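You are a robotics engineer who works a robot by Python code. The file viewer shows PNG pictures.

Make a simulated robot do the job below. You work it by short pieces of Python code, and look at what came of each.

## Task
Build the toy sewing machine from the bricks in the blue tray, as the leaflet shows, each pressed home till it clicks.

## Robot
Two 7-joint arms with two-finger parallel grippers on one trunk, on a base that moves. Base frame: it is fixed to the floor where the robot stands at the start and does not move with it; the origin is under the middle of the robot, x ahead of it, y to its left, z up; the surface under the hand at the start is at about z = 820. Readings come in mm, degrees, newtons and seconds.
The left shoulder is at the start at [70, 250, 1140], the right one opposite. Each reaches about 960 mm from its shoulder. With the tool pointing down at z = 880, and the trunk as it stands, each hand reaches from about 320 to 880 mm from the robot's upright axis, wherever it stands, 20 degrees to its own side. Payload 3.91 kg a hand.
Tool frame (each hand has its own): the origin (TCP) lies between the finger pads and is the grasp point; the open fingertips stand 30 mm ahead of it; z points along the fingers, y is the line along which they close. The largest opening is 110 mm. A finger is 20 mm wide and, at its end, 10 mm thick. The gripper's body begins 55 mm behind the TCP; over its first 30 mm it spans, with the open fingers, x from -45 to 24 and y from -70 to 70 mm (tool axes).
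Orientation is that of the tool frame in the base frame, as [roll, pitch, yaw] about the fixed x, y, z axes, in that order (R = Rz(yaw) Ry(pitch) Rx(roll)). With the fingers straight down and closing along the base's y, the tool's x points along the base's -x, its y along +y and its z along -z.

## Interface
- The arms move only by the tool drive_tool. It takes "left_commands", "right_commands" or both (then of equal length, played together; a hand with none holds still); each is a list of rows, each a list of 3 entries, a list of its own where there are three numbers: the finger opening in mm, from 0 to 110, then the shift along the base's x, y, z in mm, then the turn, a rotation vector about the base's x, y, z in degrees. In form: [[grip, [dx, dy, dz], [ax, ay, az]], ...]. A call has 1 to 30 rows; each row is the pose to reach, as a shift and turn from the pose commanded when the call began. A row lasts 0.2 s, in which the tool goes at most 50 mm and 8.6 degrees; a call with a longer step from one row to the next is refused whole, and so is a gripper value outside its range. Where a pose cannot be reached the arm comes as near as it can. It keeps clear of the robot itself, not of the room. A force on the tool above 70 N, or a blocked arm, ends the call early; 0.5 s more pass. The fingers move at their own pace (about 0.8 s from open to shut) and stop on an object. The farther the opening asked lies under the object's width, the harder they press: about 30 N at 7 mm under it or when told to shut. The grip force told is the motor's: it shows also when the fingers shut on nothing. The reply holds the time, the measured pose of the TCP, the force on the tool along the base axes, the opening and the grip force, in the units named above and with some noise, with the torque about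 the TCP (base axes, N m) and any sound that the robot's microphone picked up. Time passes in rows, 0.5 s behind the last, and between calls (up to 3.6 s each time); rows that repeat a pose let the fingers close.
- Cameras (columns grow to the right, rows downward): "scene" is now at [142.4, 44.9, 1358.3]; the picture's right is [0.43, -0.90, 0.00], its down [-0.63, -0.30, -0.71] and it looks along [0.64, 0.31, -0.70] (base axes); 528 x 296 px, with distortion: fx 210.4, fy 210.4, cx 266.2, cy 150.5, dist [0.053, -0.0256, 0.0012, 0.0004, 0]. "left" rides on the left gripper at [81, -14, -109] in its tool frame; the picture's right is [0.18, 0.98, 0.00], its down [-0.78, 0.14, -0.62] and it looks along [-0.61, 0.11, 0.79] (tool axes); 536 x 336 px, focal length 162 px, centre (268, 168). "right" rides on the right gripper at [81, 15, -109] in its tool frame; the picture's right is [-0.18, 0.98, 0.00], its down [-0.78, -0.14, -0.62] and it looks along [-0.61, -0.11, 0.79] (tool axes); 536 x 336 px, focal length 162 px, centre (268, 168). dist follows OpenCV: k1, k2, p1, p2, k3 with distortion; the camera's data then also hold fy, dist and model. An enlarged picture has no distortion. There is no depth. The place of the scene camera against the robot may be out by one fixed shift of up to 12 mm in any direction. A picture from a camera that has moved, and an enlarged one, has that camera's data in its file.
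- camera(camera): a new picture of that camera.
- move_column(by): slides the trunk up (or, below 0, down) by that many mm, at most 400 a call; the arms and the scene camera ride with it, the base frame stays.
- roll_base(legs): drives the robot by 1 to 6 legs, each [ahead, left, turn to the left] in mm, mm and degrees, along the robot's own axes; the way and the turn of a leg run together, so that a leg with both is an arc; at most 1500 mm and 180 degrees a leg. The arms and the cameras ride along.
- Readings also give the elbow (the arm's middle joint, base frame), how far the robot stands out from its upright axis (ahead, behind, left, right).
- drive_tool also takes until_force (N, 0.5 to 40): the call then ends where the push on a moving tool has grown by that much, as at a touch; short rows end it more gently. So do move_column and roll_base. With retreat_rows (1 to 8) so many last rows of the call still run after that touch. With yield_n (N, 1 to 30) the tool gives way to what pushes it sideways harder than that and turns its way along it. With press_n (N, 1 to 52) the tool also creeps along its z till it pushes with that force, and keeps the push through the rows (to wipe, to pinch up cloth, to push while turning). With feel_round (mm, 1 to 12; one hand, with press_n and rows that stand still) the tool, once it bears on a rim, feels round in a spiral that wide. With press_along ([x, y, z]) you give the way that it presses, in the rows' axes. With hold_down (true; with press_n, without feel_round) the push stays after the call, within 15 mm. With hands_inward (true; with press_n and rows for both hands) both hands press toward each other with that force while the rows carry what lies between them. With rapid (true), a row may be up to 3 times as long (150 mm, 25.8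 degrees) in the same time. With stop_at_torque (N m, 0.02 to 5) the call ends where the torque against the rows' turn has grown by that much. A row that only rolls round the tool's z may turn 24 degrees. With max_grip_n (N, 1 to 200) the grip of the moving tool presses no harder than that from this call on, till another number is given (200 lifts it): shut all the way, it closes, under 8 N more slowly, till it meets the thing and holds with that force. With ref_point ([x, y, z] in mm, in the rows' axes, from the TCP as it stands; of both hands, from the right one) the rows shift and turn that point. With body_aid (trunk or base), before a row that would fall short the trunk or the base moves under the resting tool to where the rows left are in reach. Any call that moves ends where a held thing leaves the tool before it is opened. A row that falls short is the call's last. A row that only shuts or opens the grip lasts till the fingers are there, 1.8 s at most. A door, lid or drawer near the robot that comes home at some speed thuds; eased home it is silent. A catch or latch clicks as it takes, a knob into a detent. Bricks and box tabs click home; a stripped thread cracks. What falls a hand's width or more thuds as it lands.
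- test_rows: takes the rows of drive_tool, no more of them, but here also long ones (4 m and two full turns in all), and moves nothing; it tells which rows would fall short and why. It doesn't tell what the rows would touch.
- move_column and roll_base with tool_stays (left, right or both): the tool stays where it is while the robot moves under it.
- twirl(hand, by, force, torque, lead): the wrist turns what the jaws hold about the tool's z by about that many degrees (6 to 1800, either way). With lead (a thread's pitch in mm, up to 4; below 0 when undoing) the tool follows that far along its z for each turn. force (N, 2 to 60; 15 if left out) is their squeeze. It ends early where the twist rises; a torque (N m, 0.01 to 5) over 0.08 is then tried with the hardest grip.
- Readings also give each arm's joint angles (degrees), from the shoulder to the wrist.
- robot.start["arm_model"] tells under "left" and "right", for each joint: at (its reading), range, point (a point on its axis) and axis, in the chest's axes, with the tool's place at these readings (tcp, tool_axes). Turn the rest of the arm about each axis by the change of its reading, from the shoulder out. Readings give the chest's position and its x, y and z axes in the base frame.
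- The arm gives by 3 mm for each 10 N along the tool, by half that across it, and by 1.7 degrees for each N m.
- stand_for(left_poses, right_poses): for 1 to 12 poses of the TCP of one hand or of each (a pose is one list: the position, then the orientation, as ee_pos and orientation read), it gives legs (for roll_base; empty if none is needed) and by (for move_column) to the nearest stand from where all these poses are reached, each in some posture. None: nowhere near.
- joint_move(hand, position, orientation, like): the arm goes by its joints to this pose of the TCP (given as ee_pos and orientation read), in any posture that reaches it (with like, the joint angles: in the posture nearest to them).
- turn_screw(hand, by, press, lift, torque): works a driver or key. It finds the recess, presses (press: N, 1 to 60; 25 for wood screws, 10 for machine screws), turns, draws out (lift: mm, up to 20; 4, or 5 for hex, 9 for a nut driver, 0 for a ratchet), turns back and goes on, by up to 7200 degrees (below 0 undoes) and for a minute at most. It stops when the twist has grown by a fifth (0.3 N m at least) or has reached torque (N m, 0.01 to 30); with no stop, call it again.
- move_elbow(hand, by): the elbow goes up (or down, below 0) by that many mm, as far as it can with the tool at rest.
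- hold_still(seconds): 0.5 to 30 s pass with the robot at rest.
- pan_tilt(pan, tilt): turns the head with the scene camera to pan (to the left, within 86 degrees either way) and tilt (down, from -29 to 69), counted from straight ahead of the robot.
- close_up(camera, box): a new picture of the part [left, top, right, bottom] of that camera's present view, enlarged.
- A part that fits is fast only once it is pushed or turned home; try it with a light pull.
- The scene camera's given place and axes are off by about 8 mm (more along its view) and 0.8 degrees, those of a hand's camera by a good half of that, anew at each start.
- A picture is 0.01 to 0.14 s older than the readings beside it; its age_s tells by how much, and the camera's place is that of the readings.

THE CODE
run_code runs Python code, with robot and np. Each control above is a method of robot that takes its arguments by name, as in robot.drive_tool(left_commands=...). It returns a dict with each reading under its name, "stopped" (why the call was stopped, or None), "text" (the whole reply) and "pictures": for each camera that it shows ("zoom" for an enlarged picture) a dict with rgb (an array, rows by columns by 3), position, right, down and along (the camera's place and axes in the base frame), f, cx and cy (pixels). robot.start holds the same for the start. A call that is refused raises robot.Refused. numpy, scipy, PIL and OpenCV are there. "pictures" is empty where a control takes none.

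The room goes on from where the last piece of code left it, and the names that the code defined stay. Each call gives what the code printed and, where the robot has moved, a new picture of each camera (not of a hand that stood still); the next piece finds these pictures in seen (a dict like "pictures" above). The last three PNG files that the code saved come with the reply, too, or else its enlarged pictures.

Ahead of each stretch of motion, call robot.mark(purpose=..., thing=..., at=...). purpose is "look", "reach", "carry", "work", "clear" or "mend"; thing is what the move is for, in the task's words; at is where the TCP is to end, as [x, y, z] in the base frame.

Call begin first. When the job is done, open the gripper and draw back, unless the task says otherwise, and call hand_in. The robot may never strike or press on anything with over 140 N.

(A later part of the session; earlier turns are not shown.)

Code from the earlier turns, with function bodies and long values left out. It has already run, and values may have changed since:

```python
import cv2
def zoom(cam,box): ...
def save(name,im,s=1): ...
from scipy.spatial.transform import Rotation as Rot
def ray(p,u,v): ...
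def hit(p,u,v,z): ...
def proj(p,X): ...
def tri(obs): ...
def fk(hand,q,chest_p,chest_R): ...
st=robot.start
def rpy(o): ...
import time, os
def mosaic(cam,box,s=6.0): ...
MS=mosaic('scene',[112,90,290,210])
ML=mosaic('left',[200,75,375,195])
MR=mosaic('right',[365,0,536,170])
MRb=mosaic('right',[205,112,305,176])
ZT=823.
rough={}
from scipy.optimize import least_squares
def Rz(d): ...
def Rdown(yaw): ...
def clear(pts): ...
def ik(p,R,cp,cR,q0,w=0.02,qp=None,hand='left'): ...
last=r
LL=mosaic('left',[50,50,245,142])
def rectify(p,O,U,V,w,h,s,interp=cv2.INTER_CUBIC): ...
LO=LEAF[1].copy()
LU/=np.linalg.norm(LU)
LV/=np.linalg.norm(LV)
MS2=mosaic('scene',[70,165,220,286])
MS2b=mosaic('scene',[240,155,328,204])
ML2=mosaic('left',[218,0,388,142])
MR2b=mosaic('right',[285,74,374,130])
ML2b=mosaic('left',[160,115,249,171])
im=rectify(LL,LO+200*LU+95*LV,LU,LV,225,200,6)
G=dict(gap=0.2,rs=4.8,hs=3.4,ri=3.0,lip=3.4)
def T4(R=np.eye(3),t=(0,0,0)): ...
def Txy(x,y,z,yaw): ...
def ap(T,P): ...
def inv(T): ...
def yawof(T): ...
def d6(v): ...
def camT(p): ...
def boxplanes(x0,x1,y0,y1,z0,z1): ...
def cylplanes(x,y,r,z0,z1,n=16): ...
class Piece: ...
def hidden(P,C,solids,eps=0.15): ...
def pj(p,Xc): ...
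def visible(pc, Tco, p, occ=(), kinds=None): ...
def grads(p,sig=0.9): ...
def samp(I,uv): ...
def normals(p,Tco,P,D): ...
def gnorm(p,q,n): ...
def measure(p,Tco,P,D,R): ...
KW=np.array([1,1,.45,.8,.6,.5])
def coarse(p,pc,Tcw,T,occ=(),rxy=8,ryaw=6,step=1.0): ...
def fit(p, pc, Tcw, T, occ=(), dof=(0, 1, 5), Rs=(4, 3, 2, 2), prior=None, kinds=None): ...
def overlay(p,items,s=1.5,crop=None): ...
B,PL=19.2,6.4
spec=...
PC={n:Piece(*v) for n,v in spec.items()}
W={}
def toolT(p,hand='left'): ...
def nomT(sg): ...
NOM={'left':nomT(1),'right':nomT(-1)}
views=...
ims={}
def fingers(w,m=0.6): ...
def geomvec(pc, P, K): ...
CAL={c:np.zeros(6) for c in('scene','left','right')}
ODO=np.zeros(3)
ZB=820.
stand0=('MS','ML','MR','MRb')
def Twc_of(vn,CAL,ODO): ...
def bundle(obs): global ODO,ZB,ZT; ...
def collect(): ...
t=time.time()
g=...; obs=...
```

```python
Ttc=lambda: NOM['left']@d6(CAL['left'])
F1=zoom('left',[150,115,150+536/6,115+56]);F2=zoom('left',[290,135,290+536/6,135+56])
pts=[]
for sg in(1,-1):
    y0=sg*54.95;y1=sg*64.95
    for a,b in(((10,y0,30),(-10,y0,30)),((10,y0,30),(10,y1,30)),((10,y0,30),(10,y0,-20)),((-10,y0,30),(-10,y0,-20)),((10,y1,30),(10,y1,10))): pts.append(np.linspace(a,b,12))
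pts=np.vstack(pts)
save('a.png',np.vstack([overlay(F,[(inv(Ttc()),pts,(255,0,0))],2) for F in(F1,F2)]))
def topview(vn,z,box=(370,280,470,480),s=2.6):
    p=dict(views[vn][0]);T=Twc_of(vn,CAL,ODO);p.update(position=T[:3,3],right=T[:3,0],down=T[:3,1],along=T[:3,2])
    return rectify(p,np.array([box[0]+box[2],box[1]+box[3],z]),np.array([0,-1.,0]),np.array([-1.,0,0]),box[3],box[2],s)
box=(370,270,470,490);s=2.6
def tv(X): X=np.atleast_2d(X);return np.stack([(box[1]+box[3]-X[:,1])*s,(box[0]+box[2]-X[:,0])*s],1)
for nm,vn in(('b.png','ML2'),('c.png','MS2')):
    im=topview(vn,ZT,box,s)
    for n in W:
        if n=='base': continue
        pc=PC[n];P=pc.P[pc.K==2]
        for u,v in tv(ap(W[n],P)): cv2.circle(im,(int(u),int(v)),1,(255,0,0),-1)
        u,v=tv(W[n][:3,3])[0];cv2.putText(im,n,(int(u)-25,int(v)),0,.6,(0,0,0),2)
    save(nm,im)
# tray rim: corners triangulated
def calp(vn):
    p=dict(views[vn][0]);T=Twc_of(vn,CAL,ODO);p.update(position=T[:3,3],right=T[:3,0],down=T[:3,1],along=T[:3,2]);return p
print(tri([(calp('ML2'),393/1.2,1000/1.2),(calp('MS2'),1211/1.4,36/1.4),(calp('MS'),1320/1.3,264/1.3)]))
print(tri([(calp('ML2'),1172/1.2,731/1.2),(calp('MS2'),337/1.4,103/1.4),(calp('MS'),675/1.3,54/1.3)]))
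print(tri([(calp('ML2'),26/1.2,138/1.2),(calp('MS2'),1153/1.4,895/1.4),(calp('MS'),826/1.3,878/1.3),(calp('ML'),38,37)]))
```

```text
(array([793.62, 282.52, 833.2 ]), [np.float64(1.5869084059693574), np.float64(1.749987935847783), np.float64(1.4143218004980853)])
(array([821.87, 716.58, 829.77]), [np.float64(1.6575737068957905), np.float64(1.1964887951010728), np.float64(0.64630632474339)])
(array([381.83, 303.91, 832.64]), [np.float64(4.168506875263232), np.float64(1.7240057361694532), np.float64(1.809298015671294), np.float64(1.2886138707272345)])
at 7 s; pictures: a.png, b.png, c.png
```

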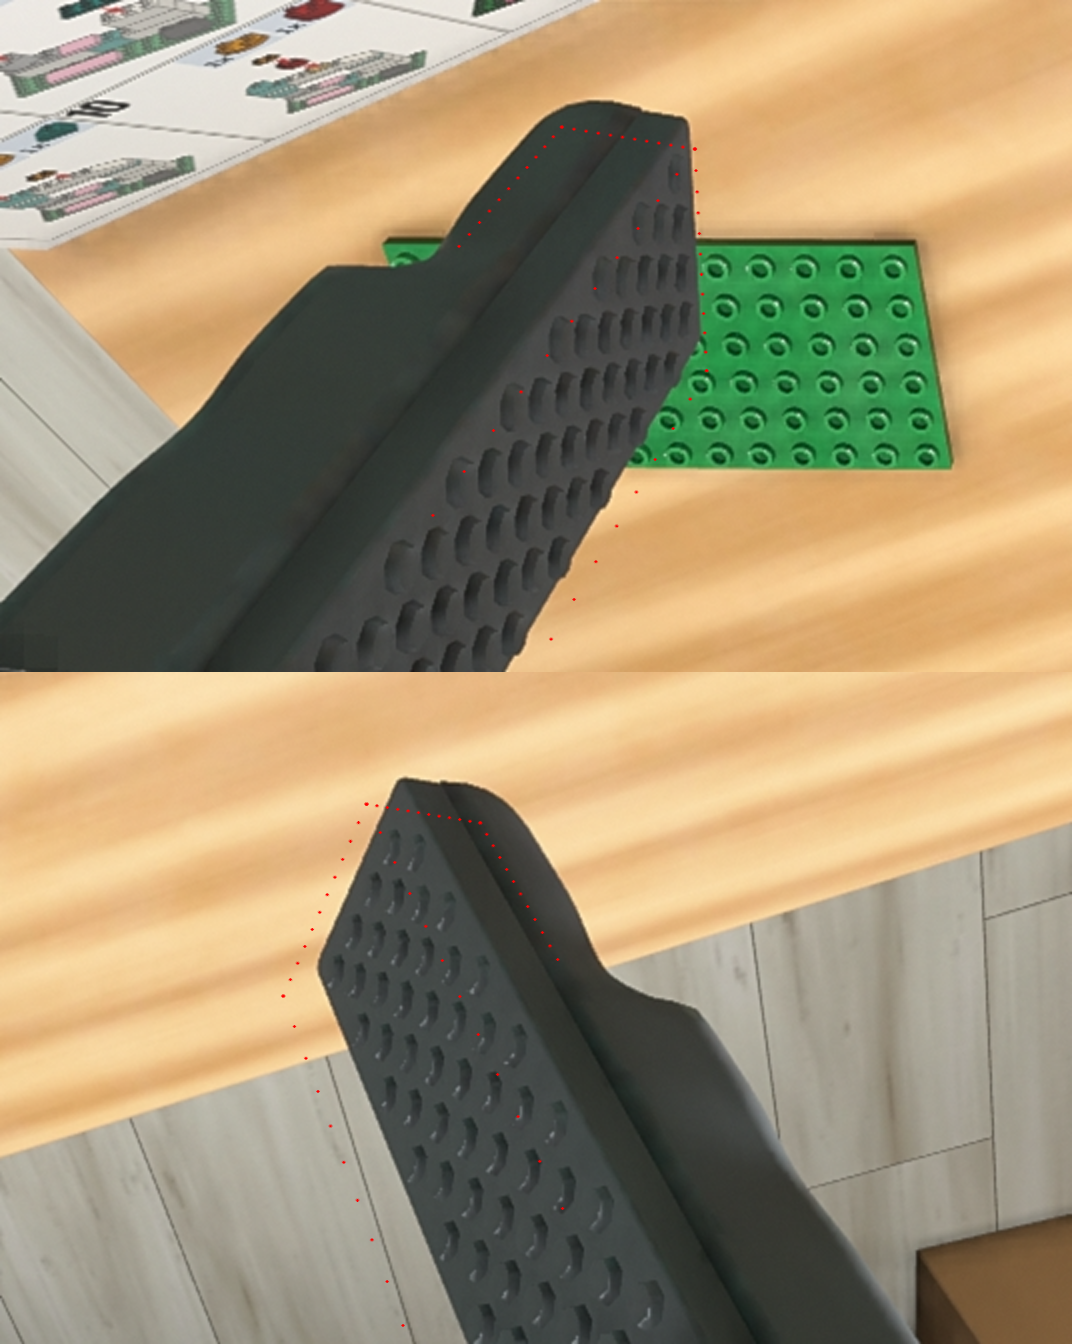

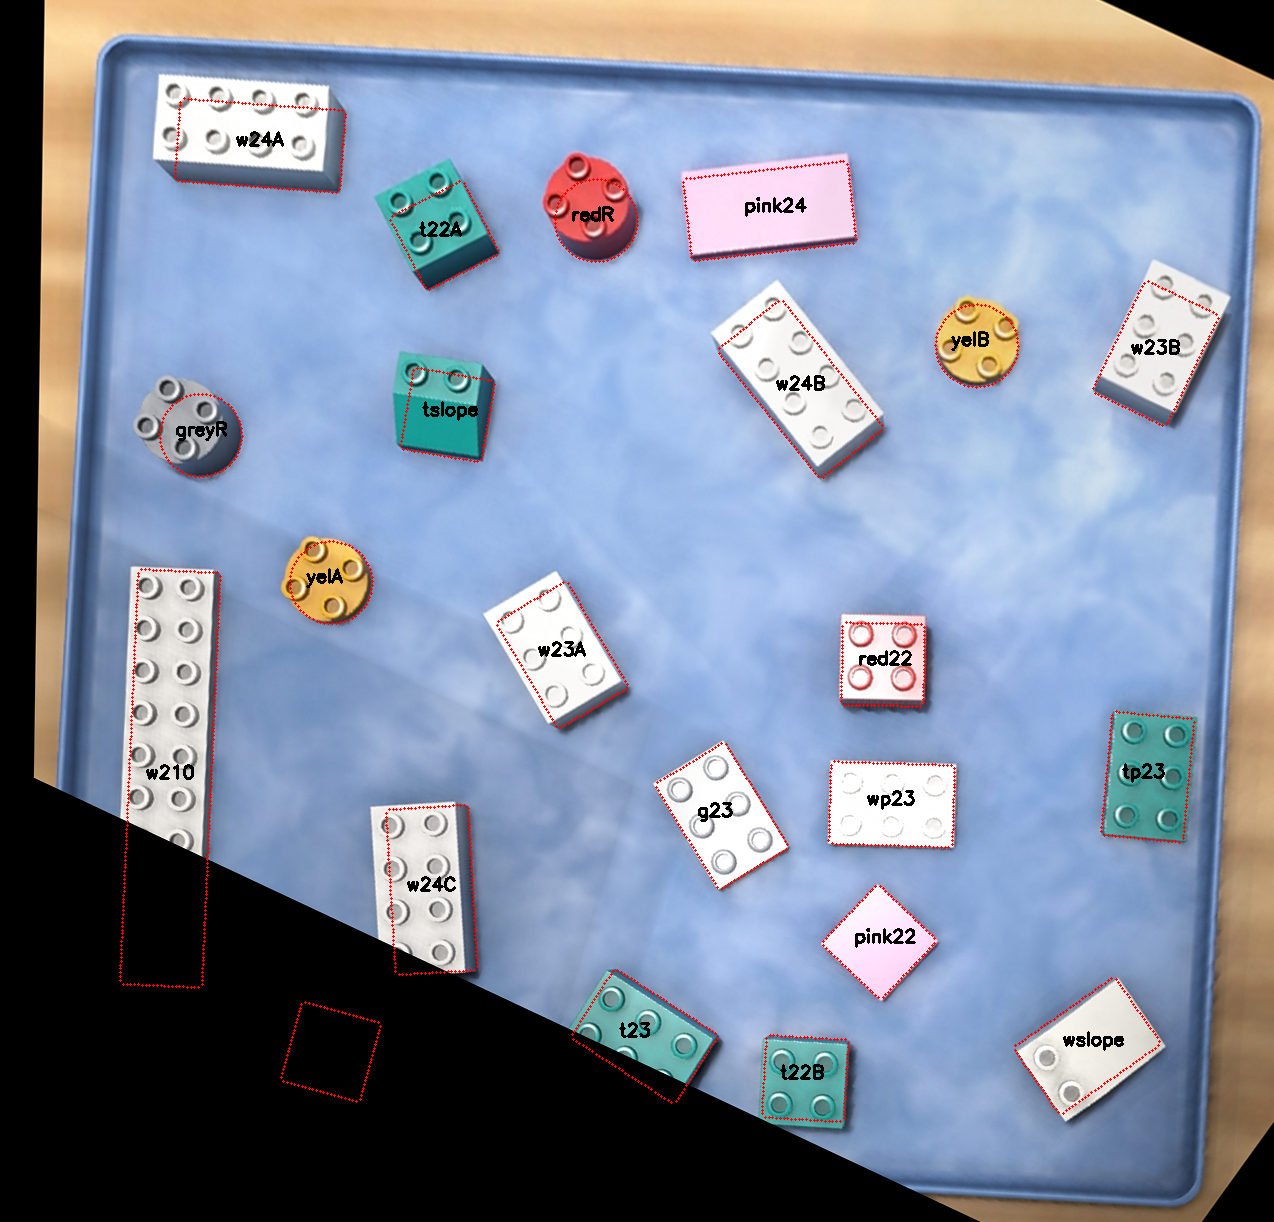

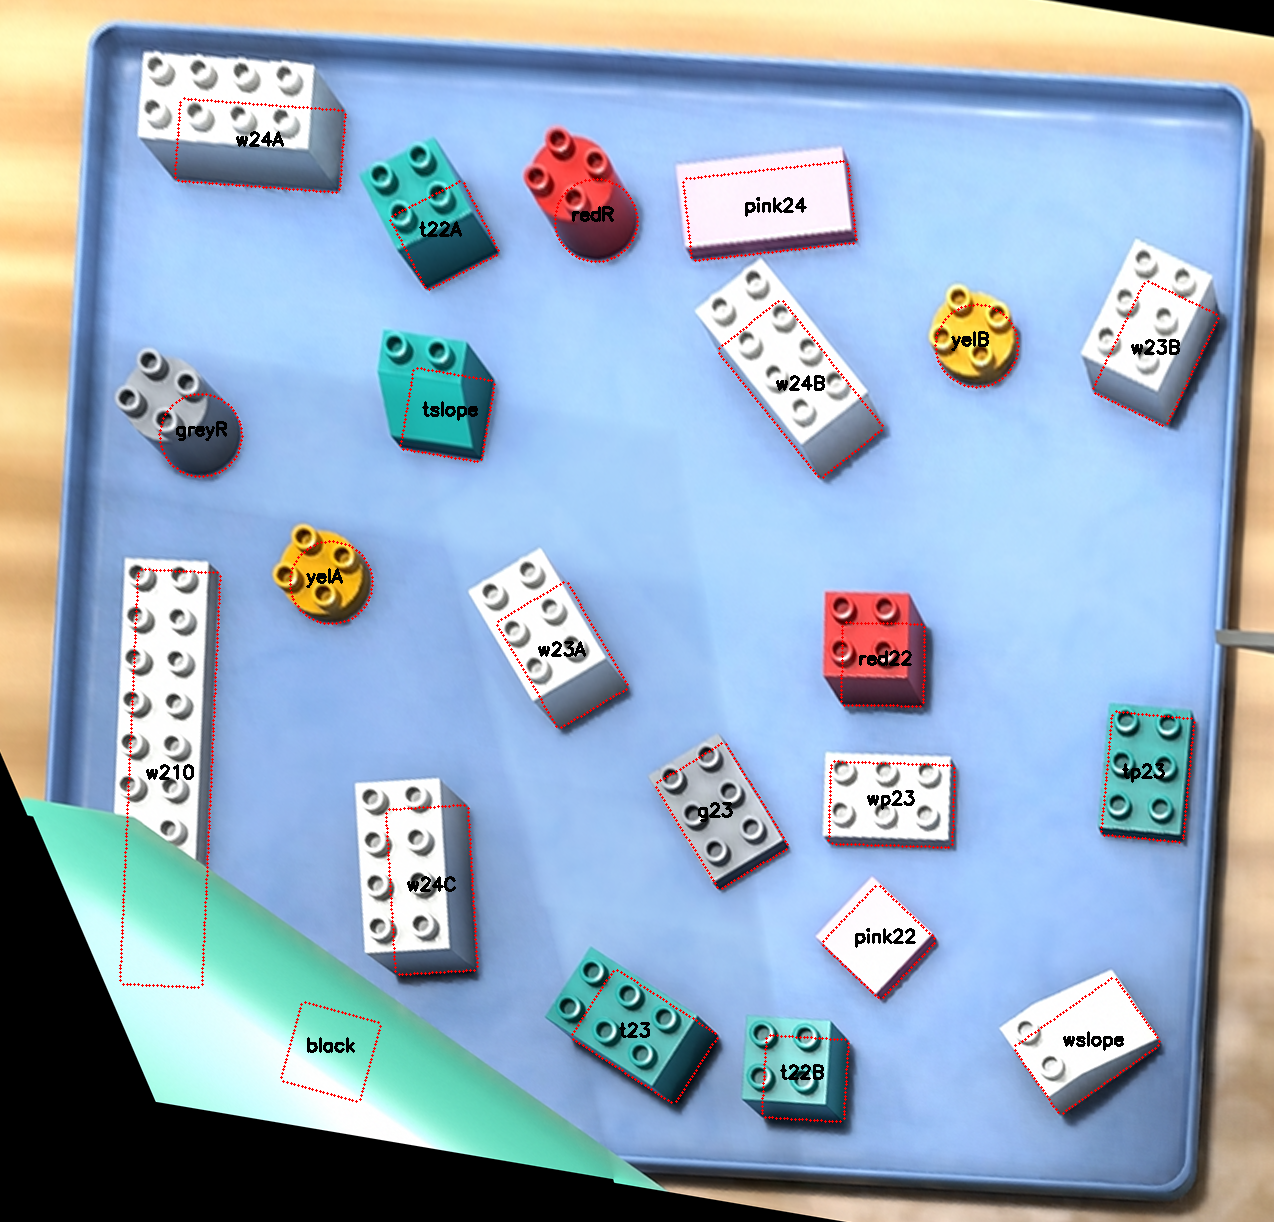

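```python
FM=mosaic('left',[165,115,360,205])
class Fing:
    kind='f'
    def __init__(s,w,hw=10,zmin=-35,tip=30):
        P=[];D=[];K=[]
        for sg in(1,-1):
            y=sg*w/2
            for k,(a,b) in enumerate((((hw-1,y,tip),(-hw+1,y,tip)),((hw,y+sg*.8,tip),(hw,y+sg*3,tip)),((hw,y,tip-1),(hw,y,zmin)),((-hw,y,tip-1),(-hw,y,max(zmin,0))))):
                a,b=np.array(a,float),np.array(b,float);n=(30,12,50,40)[k]
                P+=list(np.linspace(a,b,n));D+=[(b-a)/np.linalg.norm(b-a)]*n;K+=[k]*n
        s.P,s.D,s.K=np.array(P),np.array(D),np.array(K)
# start from hand-picked pad corners
pick=[(F1,(687,118),(10,-54.95,30)),(F1,(699,335),(-10,-54.95,30)),(F2,(402,778-672),(10,54.95,30)),(F2,(318,968-672),(-10,54.95,30))]
def f(v):
    Tct=inv(NOM['left']@d6(v));return np.r_[np.ravel([pj(p,ap(Tct,np.array([X],float)))[0]-np.array(uv)/2 for p,uv,X in pick]),(v[3:]-CAL['left'][3:])/.1]
s=least_squares(f,CAL['left']);print(s.x,s.fun);v=s.x;hw=10
for R in(5,3,2):
    Fg=Fing(109.9,hw);m,n,w=measure(FM,inv(NOM['left']@d6(v)),Fg.P,Fg.D,R)
    def f(x):
        r=((pj(FM,ap(inv(NOM['left']@d6(x[:6])),Fing(109.9,x[6]).P))-m)*n).sum(1);return w*np.sign(r)*np.sqrt(np.log1p(r**2))
    s=least_squares(f,np.r_[v,hw]);v,hw=s.x[:6],s.x[6];print(s.x,s.cost,[round(w[Fg.K==k].mean(),2) for k in range(4)])
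save('a.png',overlay(FM,[(inv(NOM['left']@d6(v)),Fing(109.9,hw).P,(255,0,0))],1.4))
vF=v.copy()
```

```text
[ 3.27  2.5   2.34 -0.17 -0.36 -0.23] [ 0.31 -3.69  0.79  3.57  0.42 -2.08 -1.66  2.7  -0.6  -0.32  0.59]
[ 2.75  3.33  2.13  0.09 -0.18  0.    9.58] 11.732487127762578 [np.float64(1.0), np.float64(1.0), np.float64(0.41), np.float64(1.0)]
[ 2.69  3.32  2.12  0.08 -0.16 -0.    9.57] 7.596931526198414 [np.float64(1.0), np.float64(1.0), np.float64(0.4), np.float64(1.0)]
[ 2.66  3.27  2.12  0.07 -0.15 -0.01  9.57] 6.238278901099065 [np.float64(1.0), np.float64(1.0), np.float64(0.37), np.float64(1.0)]
at 7 s; pictures: a.png
```

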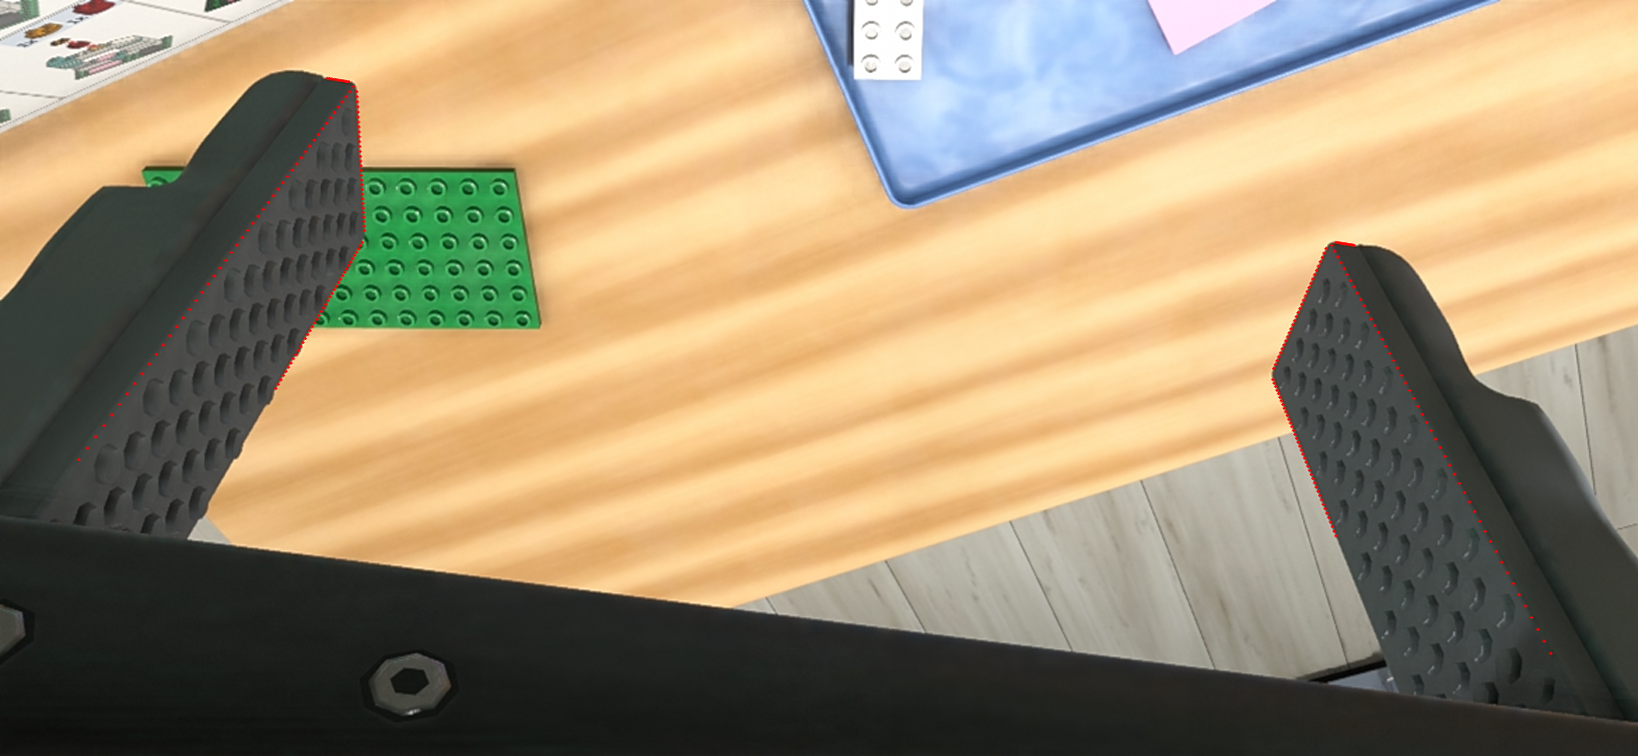

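```python
FD=[(FM,109.9,m.copy(),n.copy(),w.copy(),Fing(109.9,hw))]
def fing_res(cal,e):
    out=[];Tct=inv(NOM['left']@d6(cal))
    for p,wd,m,n,w,Fg in FD:
        P=Fg.P.copy();P[:,0]+=np.sign(P[:,0])*e[0];P[:,1]+=np.sign(P[:,1])*e[1];P[:,2]+=e[2]
        r=((pj(p,ap(Tct,P))-m)*n).sum(1);out.append(.4*w*np.sign(r)*np.sqrt(np.log1p(r**2)))
    return np.r_[np.concatenate(out),e/np.array([.5,.3,.3])]
FE=np.zeros(3)
def bundle(obs):
    global ZT,ZB,ODO,FE
    names=list(W);x0=np.r_[CAL['scene'],CAL['left'],CAL['right'],ODO,ZT,ZB,np.zeros(4),np.ravel([[W[n][0,3],W[n][1,3],yawof(W[n])] for n in names]),FE]
    data=[]
    for vn,n,T,d in obs:
        i=np.where(d['w']>.1)[0];i=i[::max(1,len(i)//(200 if n!='base' else 700))];data.append((vn,n,d['P'][i],d['m'][i],d['n'][i],d['w'][i],geomvec(PC[n],d['P'][i],d['K'][i])))
    def unpack(x): return dict(scene=x[:6],left=x[6:12],right=x[12:18]),x[18:21],{n:Txy(x[27+3*k],x[28+3*k],x[22] if n=='base' else x[21],x[29+3*k]) for k,n in enumerate(names)}
    def f(x):
        C,O,Wn=unpack(x);Tc={vn:inv(Twc_of(vn,C,O)) for vn in views};out=[]
        for vn,n,P,m,nn,w,J in data:
            r=((pj(views[vn][0],ap(Tc[vn]@Wn[n],P+np.einsum('ijk,j->ik',J,x[23:27])))-m)*nn).sum(1)
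            out.append(.3*w*np.sign(r)*np.sqrt(np.log1p(r**2)))
        sh=np.r_[[3]*3,[.3]*3]
        return np.r_[np.concatenate(out),x[:6]/np.r_[[8]*3,[.6]*3],x[6:12]/sh,x[12:18]/sh,x[18:21]/[2,2,.2],(x[22]-820)/5,fing_res(x[6:12],x[-3:])]
    s=least_squares(f,x0,x_scale='jac',max_nfev=25)
    C,ODO,Wn=unpack(s.x);CAL.update(C);W.update(Wn);ZT,ZB=s.x[21:23];FE=s.x[-3:]
    print({k:v for k,v in C.items()},ODO,ZT,ZB,s.x[23:27],FE,s.cost);return s.x[23:27]
CAL['left']=vF.copy()
g=bundle(obs)
for n in ('black','pink24','base','w24C'): print(n,W[n][:3,3],round(yawof(W[n]),1))
# ---------- motion helpers
LOG=[]
def cur(hand='left'):
    p=robot.camera(camera=hand)['pictures'][hand];return toolT(p,hand)
CMD={'left':cur('left'),'right':cur('right')};GRIP={'left':110.,'right':110.}
print(CMD['left'],last['left_ee_pos'])
def wrap(a): return (a+180)%360-180
def rows_from(poses,grips,T0):
    return [[float(g),[float(x) for x in T[:3,3]-T0[:3,3]],[float(x) for x in np.degrees(Rot.from_matrix(T[:3,:3]@T0[:3,:3].T).as_rotvec())]] for T,g in zip(poses,grips)]
def TD(x,y,z,yaw): return T4(Rdown(yaw),(x,y,z))
def path(T0,pts,yaw1,dyaw=None,vmax=42,wmax=7.5,corner=35,turn=(0,1),nmin=2):
    # smooth path through way points with rounded corners; the turn is spread over the share 'turn' of the way
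    Q=[T0[:3,3]]+[np.array(p,float) for p in pts];C=[Q[0]]
    for a,b,c in zip(Q,Q[1:],Q[2:]):
        r1=min(corner,np.linalg.norm(a-b)*.5);r2=min(corner,np.linalg.norm(c-b)*.5)
        p=b+(a-b)/max(np.linalg.norm(a-b),1e-9)*r1;q=b+(c-b)/max(np.linalg.norm(c-b),1e-9)*r2
        C+=[(1-t)**2*p+2*t*(1-t)*b+t*t*q for t in np.linspace(0,1,12)]
    C=np.array(C+[Q[-1]]);s=np.r_[0,np.cumsum(np.linalg.norm(np.diff(C,axis=0),axis=1)+1e-9)];L=s[-1]
    y0=yawof(T0);dy=wrap(yaw1-y0) if dyaw is None else dyaw
    tilt=Rot.from_matrix(T0[:3,:3]@Rdown(y0).T).as_rotvec()
    u=np.linspace(0,1,600);fr=np.clip((u-turn[0])/(turn[1]-turn[0]),0,1)
    dist=u*L;ease=np.clip(.3+np.minimum(dist,L-dist)/70,.3,1)
    dt=np.maximum(np.diff(dist)/(vmax*ease[1:]),np.abs(np.diff(fr)*dy)/wmax);tt=np.r_[0,np.cumsum(dt)]
    N=max(nmin,int(np.ceil(tt[-1])));out=[]
    for k in range(1,N+1):
        uu=np.interp(k/N*tt[-1],tt,u);f=np.interp(uu,u,fr)
        out.append(T4(Rot.from_rotvec(tilt*(1-uu)).as_matrix()@Rdown(y0+dy*f),[np.interp(uu*L,s,C[:,i]) for i in range(3)]))
    return out
def brief(r,h='left'):
    print('t',r['t'],'stop',r['stopped'],'pos',r[h+'_ee_pos'],r[h+'_orientation'],'F',r[h+'_contact_force'],'M',r[h+'_wrist_torque'],'w',r[h+'_width'],r[h+'_gripper_force'],'\n  q',r[h+'_joint angles'],'elbow',r[h+'_elbow'],'chest z',r['chest position'][2])
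    known=('t:','left_','right_','trunk travel','robot x','stands out','chest ','head pan')
    for l in r['text'].split('\n'):
        if not l.startswith(known): print('  >>',l)
yb=yawof(W['black'])+180
P1=path(CMD['left'],[[W['black'][0,3]+10,W['black'][1,3],1000],[W['black'][0,3],W['black'][1,3],ZT+23+20+30]],yb,corner=150)
print(len(P1),yb,robot.test_rows(left_commands=rows_from(P1,[50]*len(P1),CMD['left']))['text'])
```

```text
{'scene': array([ 1.27,  1.31, 12.49,  0.36,  0.61, -0.08]), 'left': array([ 3.57,  2.93,  1.34, -0.12, -0.45, -0.06]), 'right': array([-3.35,  0.99,  4.8 , -0.71,  0.04,  0.32])} [-1.22 -0.84  0.01] 820.819255235077 818.1765757826632 [ 0.    0.02 -0.02  0.01] [ 0.03  0.23 -0.05] 152.6172323833091
black [439.94 630.49 820.82] -105.7
pink24 [762.43 460.42 820.82] -83.9
base [697.81  -3.84 818.18] 64.4
w24C [501.95 591.5  820.82] 3.1
[[  -0.82    0.58   -0.    557.36]
 [   0.58    0.82    0.    372.86]
 [   0.     -0.     -1.   1355.35]
 [   0.      0.      0.      1.  ]] [556.9, 372.7, 1354.8]
15 74.26283015409705 every row is in reach
at 7 s; pictures: scene
```

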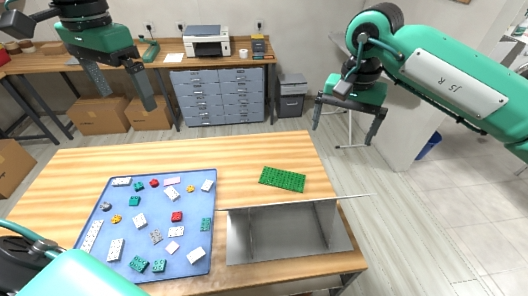

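```python
def drive(poses,grips,T0=None,**kw):
    global last
    T0=cur() if T0 is None else T0
    if np.isscalar(grips): grips=[grips]*len(poses)
    last=robot.drive_tool(left_commands=rows_from(poses,grips,T0),**kw);brief(last);GRIP['left']=grips[-1];return last
robot.mark(purpose='reach',thing='black slope brick',at=[float(x) for x in P1[-1][:3,3]])
N=len(P1);gl=list(np.linspace(105,44,N-4))+[44]*4
e=(1-np.cos(np.pi*np.arange(1,N+1)/N))/2
rr=[[110.,[float(-105*k),float(-200*k),0.],[0.,0.,0.]] for k in e]
last=robot.drive_tool(left_commands=rows_from(P1,gl,CMD['left']),right_commands=rr);brief(last);brief(last,'right')
Tn=cur();print(Tn[:3,3]-P1[-1][:3,3],np.degrees(Rot.from_matrix(Tn[:3,:3]@P1[-1][:3,:3].T).as_rotvec()))
```

```text
t 11.0 stop None pos [437.2, 629.5, 892.2] [-179.8, 0.3, 74.1] F [-0.1, 0.2, -0.3] M [-0.04, 0.04, -0.01] w 43.9 0.1 
  q [51.4, 112.1, -118.9, 118.9, 61.9, -27.5, -50.9] elbow [330.2, 754.0, 1415.6] chest z 1339.7
  >> left joints allow a turn about the tool's z of: [270.0, -250.0]
  >> right joints allow a turn about the tool's z of: [290.0, -50.0]
t 11.0 stop None pos [397.9, -267.4, 1256.1] [-179.8, -0.1, 144.7] F [0.8, 0.6, -0.4] M [-0.01, 0.07, 0.0] w 109.6 0.0 
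  q [94.3, 36.4, -80.1, 95.4, -85.4, 102.0, -120.2] elbow [56.6, -397.6, 1366.9] chest z 1339.7
  >> left joints allow a turn about the tool's z of: [270.0, -250.0]
  >> right joints allow a turn about the tool's z of: [290.0, -50.0]
[-2.11 -1.69 -1.55] [-0.22  0.37  0.03]
at 11 s; pictures: scene, right, left
```

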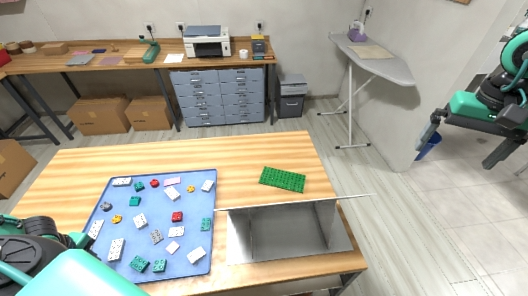

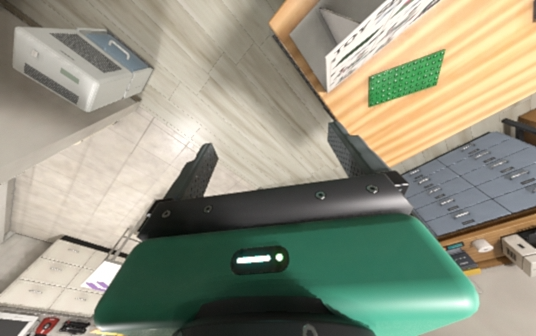

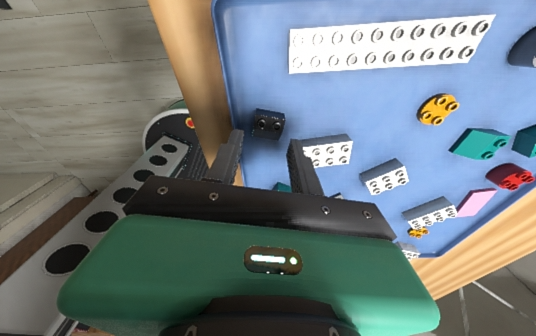

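```python
H1=mosaic('left',[215,10,536,235])
print(H1['position'],seen['left']['position'])
views['H1']=(H1,'left');VW={'H1':43.9}
Tcw=inv(Twc_of('H1',CAL,ODO));occ=[(inv(Ttc()),fingers(43.9,1.5))];items=[];new=[]
for n in W:
    P,_,_=visible(PC[n],Tcw@W[n],H1,occ)
    if len(P)<0.3*len(PC[n].P): continue
    T,sc=coarse(H1,PC[n],Tcw,W[n],occ,rxy=4,ryaw=1.5,step=.4)
    T,d=fit(H1,PC[n],Tcw,T,occ,dof=(0,1,2,5),Rs=(6,4,3,2))
    new.append(('H1',n,T,d));items.append((Tcw@T,d['P'],(255,0,0)));print(n,T[:3,3]-W[n][:3,3],round(wrap(yawof(T)-yawof(W[n])),2),round(d['q'],2))
save('a.png',overlay(H1,items,1))
save('b.png',overlay(H1,[it for it,o in zip(items,new) if o[1] in('black','w24C')],2.2,crop=40))
```

```text
[ 446.5  710.7 1000.9] [ 446.5  710.7 1000.9]
redR [ 3.   -0.65 -3.22] -0.22 0.75
pink24 [ 0.06  0.74 -1.87] 0.03 0.77
yelA [-0.28  1.12 -0.88] -0.09 0.71
w210 [-0.26  0.81 -0.83] 0.17 0.65
w23A [-0.05  0.61 -0.96] 0.24 0.84
w24B [-0.24  1.2  -1.26] 0.24 0.9
w24C [-0.09  0.59 -0.5 ] 0.22 0.85
black [-0.47  0.34 -0.08] -0.55 0.69
tslope [ 2.11 -0.29 -2.59] 1.76 0.74
at 11 s; pictures: a.png, b.png
```

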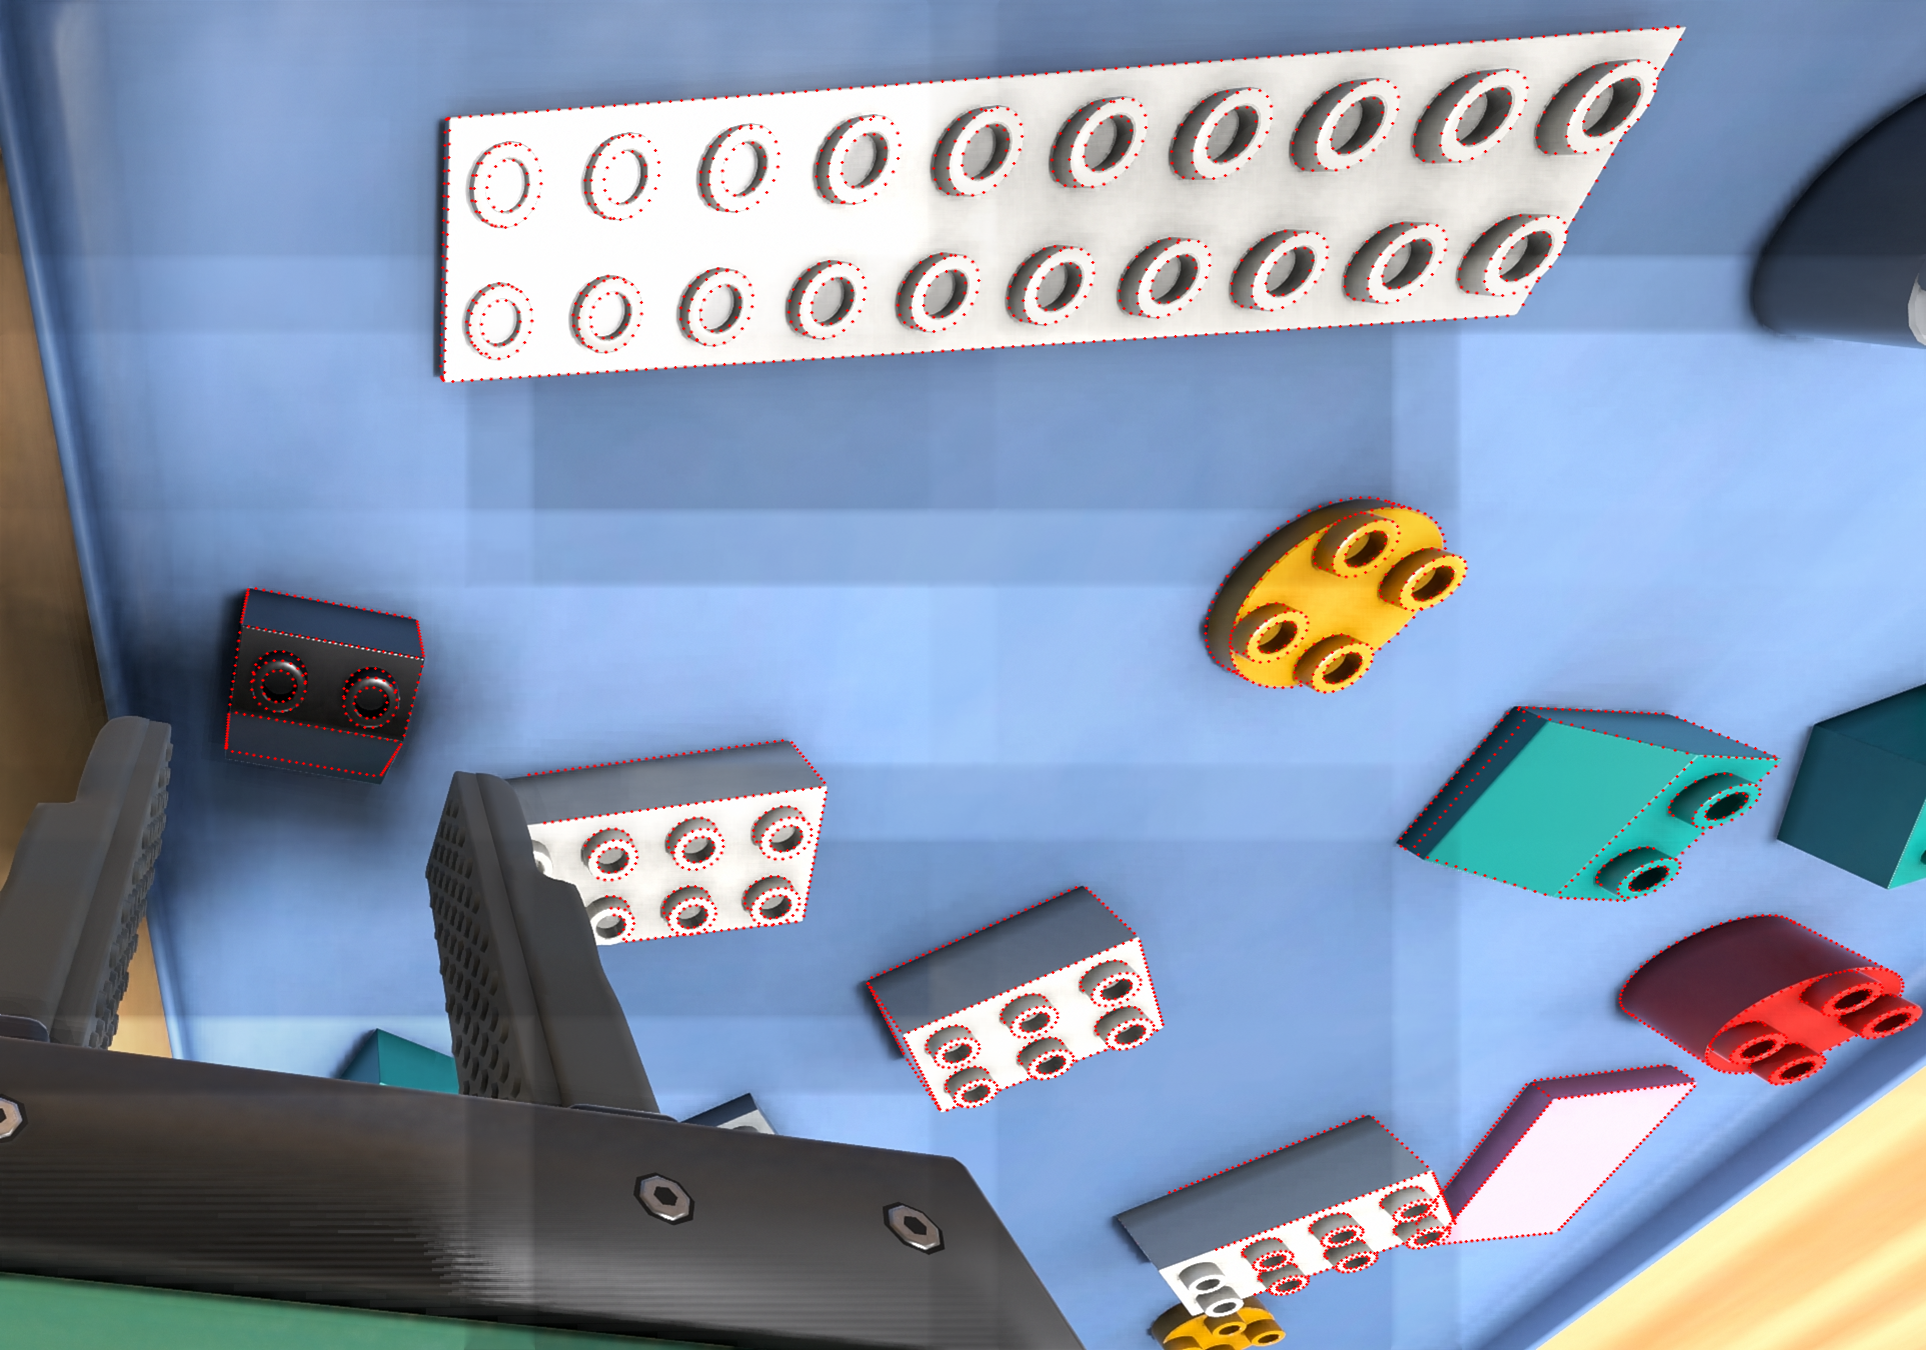

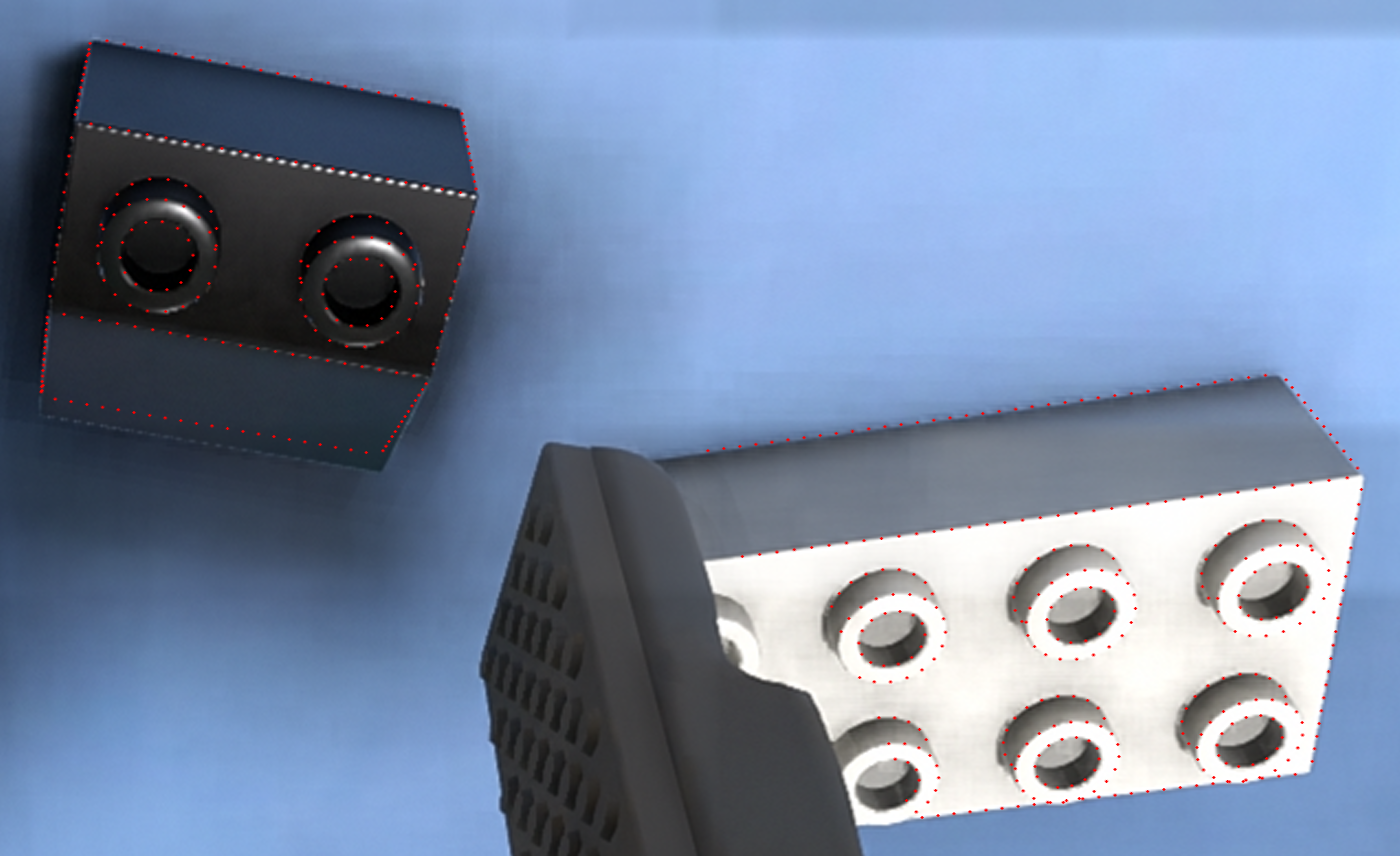

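```python
p=H1;Tcw=inv(Twc_of('H1',CAL,ODO))
for lip in(4.8,5.6,6.0,6.4,7):
    G['lip']=lip;out=[]
    for n in('black','tslope'):
        PC[n].build();T,d=fit(p,PC[n],Tcw,[o[2] for o in new if o[1]==n][0],occ,dof=(0,1,2,5),Rs=(4,3,2));out.append((round(d['q'],2),T[:3,3]-W[n][:3,3],round(wrap(yawof(T)-yawof(W[n])),2)))
    print(lip,out)
G['lip']=6.4
def geomfit(p,pc,Tcw,T,occ):
    v=np.zeros(8)
    P,D,K=visible(pc,Tcw@T,p,occ);J=geomvec(pc,P,K)
    for R in(6,4,3,2):
        Tn=T@d6(np.r_[v[:3],0,0,v[3]]);m,n,w=measure(p,Tcw@Tn,P+np.einsum('ijk,j->ik',J,v[4:]),D,R)
        def f(x):
            r=((pj(p,ap(Tcw@T@d6(np.r_[x[:3],0,0,x[3]]),P+np.einsum('ijk,j->ik',J,x[4:])))-m)*n).sum(1);return w*np.sign(r)*np.sqrt(np.log1p(r**2))
        v=least_squares(f,v).x
    return v
for vn,n,T,d in new:
    PC[n].build()
    if PC[n].studs: v=geomfit(p,PC[n],Tcw,T,occ);print(n,v[:4],np.array([G[k] for k in('rs','hs','ri','gap')])+v[4:])
```

```text
4.8 [(0.72, array([-0.44,  0.32, -0.11]), np.float64(-0.43)), (0.79, array([ 2.05, -0.25, -2.54]), np.float64(1.78))]
5.6 [(0.72, array([-0.45,  0.29, -0.21]), np.float64(-0.44)), (0.81, array([ 2.05, -0.23, -2.54]), np.float64(1.66))]
6.0 [(0.73, array([-0.46,  0.3 , -0.16]), np.float64(-0.51)), (0.83, array([ 2.02, -0.19, -2.53]), np.float64(1.55))]
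6.4 [(0.79, array([-0.48,  0.29, -0.22]), np.float64(-0.55)), (0.73, array([ 2.95, -0.61, -3.06]), np.float64(1.47))]
7 [(0.75, array([-0.49,  0.19, -0.53]), np.float64(-0.52)), (0.86, array([ 1.6 ,  0.06, -2.3 ]), np.float64(1.23))]
redR [-0.01  1.2  -0.63  0.01] [4.67 4.24 2.78 0.18]
yelA [ 0.02  0.2  -0.39 -0.01] [4.62 4.36 2.9  0.3 ]
w210 [ 0.02 -0.   -0.19 -0.  ] [4.64 4.37 2.95 0.2 ]
w23A [ 0.04 -0.27 -0.12  0.03] [4.73 4.08 2.81 0.18]
w24B [ 0.19 -1.49 -0.62 -0.07] [4.72 4.08 2.72 0.16]
w24C [ 0.04 -0.05 -0.03 -0.  ] [4.68 4.11 2.9  0.24]
black [ 0.2   0.07 -0.52  0.06] [4.66 4.26 3.02 0.2 ]
tslope [ 1.45 -0.57  0.96 -0.42] [4.63 3.99 2.84 0.3 ]
at 11 s; pictures: none, as the robot has not moved
```

```python
G.update(rs=4.66,hs=4.35,ri=2.9,gap=.2,lip=6.7)
for pc in PC.values(): pc.build()
def addfing(p,wd):
    Fg=Fing(wd,hw);m,n,w=measure(p,inv(Ttc()),Fg.P,Fg.D,4);FD.append((p,wd,m,n,w,Fg))
    r=((pj(p,ap(inv(Ttc()),Fg.P))-m)*n).sum(1);print([np.round(np.median(x),2) for x in np.split(r,np.where(np.diff(Fg.K)!=0)[0]+1)])
obs0=collect.__call__() if False else [o for o in obs]
obs1=[]
for vn,n,T,d in obs0+new:
    p,cam=views[vn];Tcw=inv(Twc_of(vn,CAL,ODO));oc=[] if cam=='scene' else [(inv(NOM[cam]@d6(CAL[cam])),fingers(VW.get(vn,110),2))]
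    T,d=fit(p,PC[n],Tcw,W[n] if vn!='H1' else T,oc,dof=(0,1,5) if vn!='H1' else (0,1,2,5),Rs=(3,2))
    if d is not None and d['q']>.45: obs1.append((vn,n,T,d))
obs=obs1;g=bundle(obs)
for n in ('black','pink24','base','w24C'): print(n,W[n][:3,3],round(yawof(W[n]),1))
Tcw=inv(Twc_of('H1',CAL,ODO));occ=[(inv(Ttc()),fingers(43.9,1.5))]
for vn,n,T,d in new:
    T,d=fit(H1,PC[n],Tcw,W[n],occ,dof=(0,1,2,5),Rs=(4,3,2));print(n,T[:3,3]-W[n][:3,3],round(wrap(yawof(T)-yawof(W[n])),2),round(d['q'],2))
Fg=Fing(43.9,hw);m,n,w=measure(H1,inv(Ttc()),Fg.P,Fg.D,6);r=((pj(H1,ap(inv(Ttc()),Fg.P))-m)*n).sum(1);print([np.round(np.median(x),2) for x in np.split(r,np.where(np.diff(Fg.K)!=0)[0]+1)])
```

```text
{'scene': array([ 2.92,  0.94, 13.09,  0.4 ,  0.38, -0.12]), 'left': array([ 2.79,  2.9 ,  0.11, -0.19, -0.19, -0.09]), 'right': array([-2.27,  2.19,  4.71, -0.58,  0.14,  0.29])} [-0.41 -1.33  0.04] 821.3213880856736 819.3423783577391 [-0.02 -0.19 -0.06  0.01] [ 0.1   0.67 -0.03] 172.08736871845866
black [439.54 631.31 821.32] -106.1
pink24 [763.08 462.65 821.32] -83.7
base [698.79  -2.03 819.34] 64.5
w24C [502.09 592.82 821.32] 3.3
redR [ 2.5  -1.3  -1.65] -0.16 0.74
pink24 [-1.39  1.3   0.73] 0.16 0.67
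yelA [ 0.6  -0.24 -0.84] -0.02 0.79
w210 [-0.08 -0.02 -0.03] 0.0 0.81
w23A [-0.02  0.02  0.05] 0.16 0.78
w24B [-0.32  0.41  0.16] 0.25 0.79
w24C [-0.11  0.16  0.39] 0.22 0.82
black [ 0.   -0.01  0.12] 0.03 0.81
tslope [ 2.07 -1.04 -1.51] 0.12 0.81
[np.float64(4.24), np.float64(0.58), np.float64(-1.45), np.float64(4.34), np.float64(-1.82), np.float64(-0.85), np.float64(-1.4), np.float64(-1.62)]
at 11 s; pictures: none, as the robot has not moved
```

```python
def lin(T0,T1,n,ease=True):
    rv=Rot.from_matrix(T1[:3,:3]@T0[:3,:3].T).as_rotvec()
    us=np.arange(1,n+1)/n
    if ease: us=1-(1-us)**1.7
    return [T4(Rot.from_rotvec(rv*u).as_matrix()@T0[:3,:3],T0[:3,3]+(T1[:3,3]-T0[:3,3])*u) for u in us]
def err(T,Tt): return np.r_[T[:3,3]-Tt[:3,3],np.degrees(Rot.from_matrix(T[:3,:3]@Tt[:3,:3].T).as_rotvec())]
T0=cur();Tg=TD(W['black'][0,3],W['black'][1,3],ZT+6+30,yawof(W['black'])+180)
robot.mark(purpose='reach',thing='black slope brick',at=[float(x) for x in Tg[:3,3]])
Tm=T4(Tg[:3,:3],Tg[:3,3]+[0,0,24])
ps=[Tm]+lin(Tm,Tg,3)
r=drive(ps+[Tg,Tg],[44]*5+[0],T0)
print(err(cur(),Tg))
def handpic(box=(222,105,311.3,161),tall=False):
    return mosaic('left',[222,100,311.3,205]) if tall else zoom('left',box)
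G1=mosaic('left',[222,100,311.3,205]);save('a.png',G1,1.6)
```

```text
t 13.0 stop None pos [440.6, 631.7, 858.3] [179.6, -0.1, 73.7] F [0.9, -0.4, 1.4] M [0.02, 0.03, 0.0] w 30.8 30.1 
  q [54.2, 107.6, -124.6, 115.0, 55.7, -24.4, -44.8] elbow [350.1, 750.0, 1391.5] chest z 1338.7
  >> left joints allow a turn about the tool's z of: [260.0, -250.0]
[-1.99  0.19  1.03 -0.14 -0.4  -0.06]
at 13 s; pictures: scene, left, a.png
```

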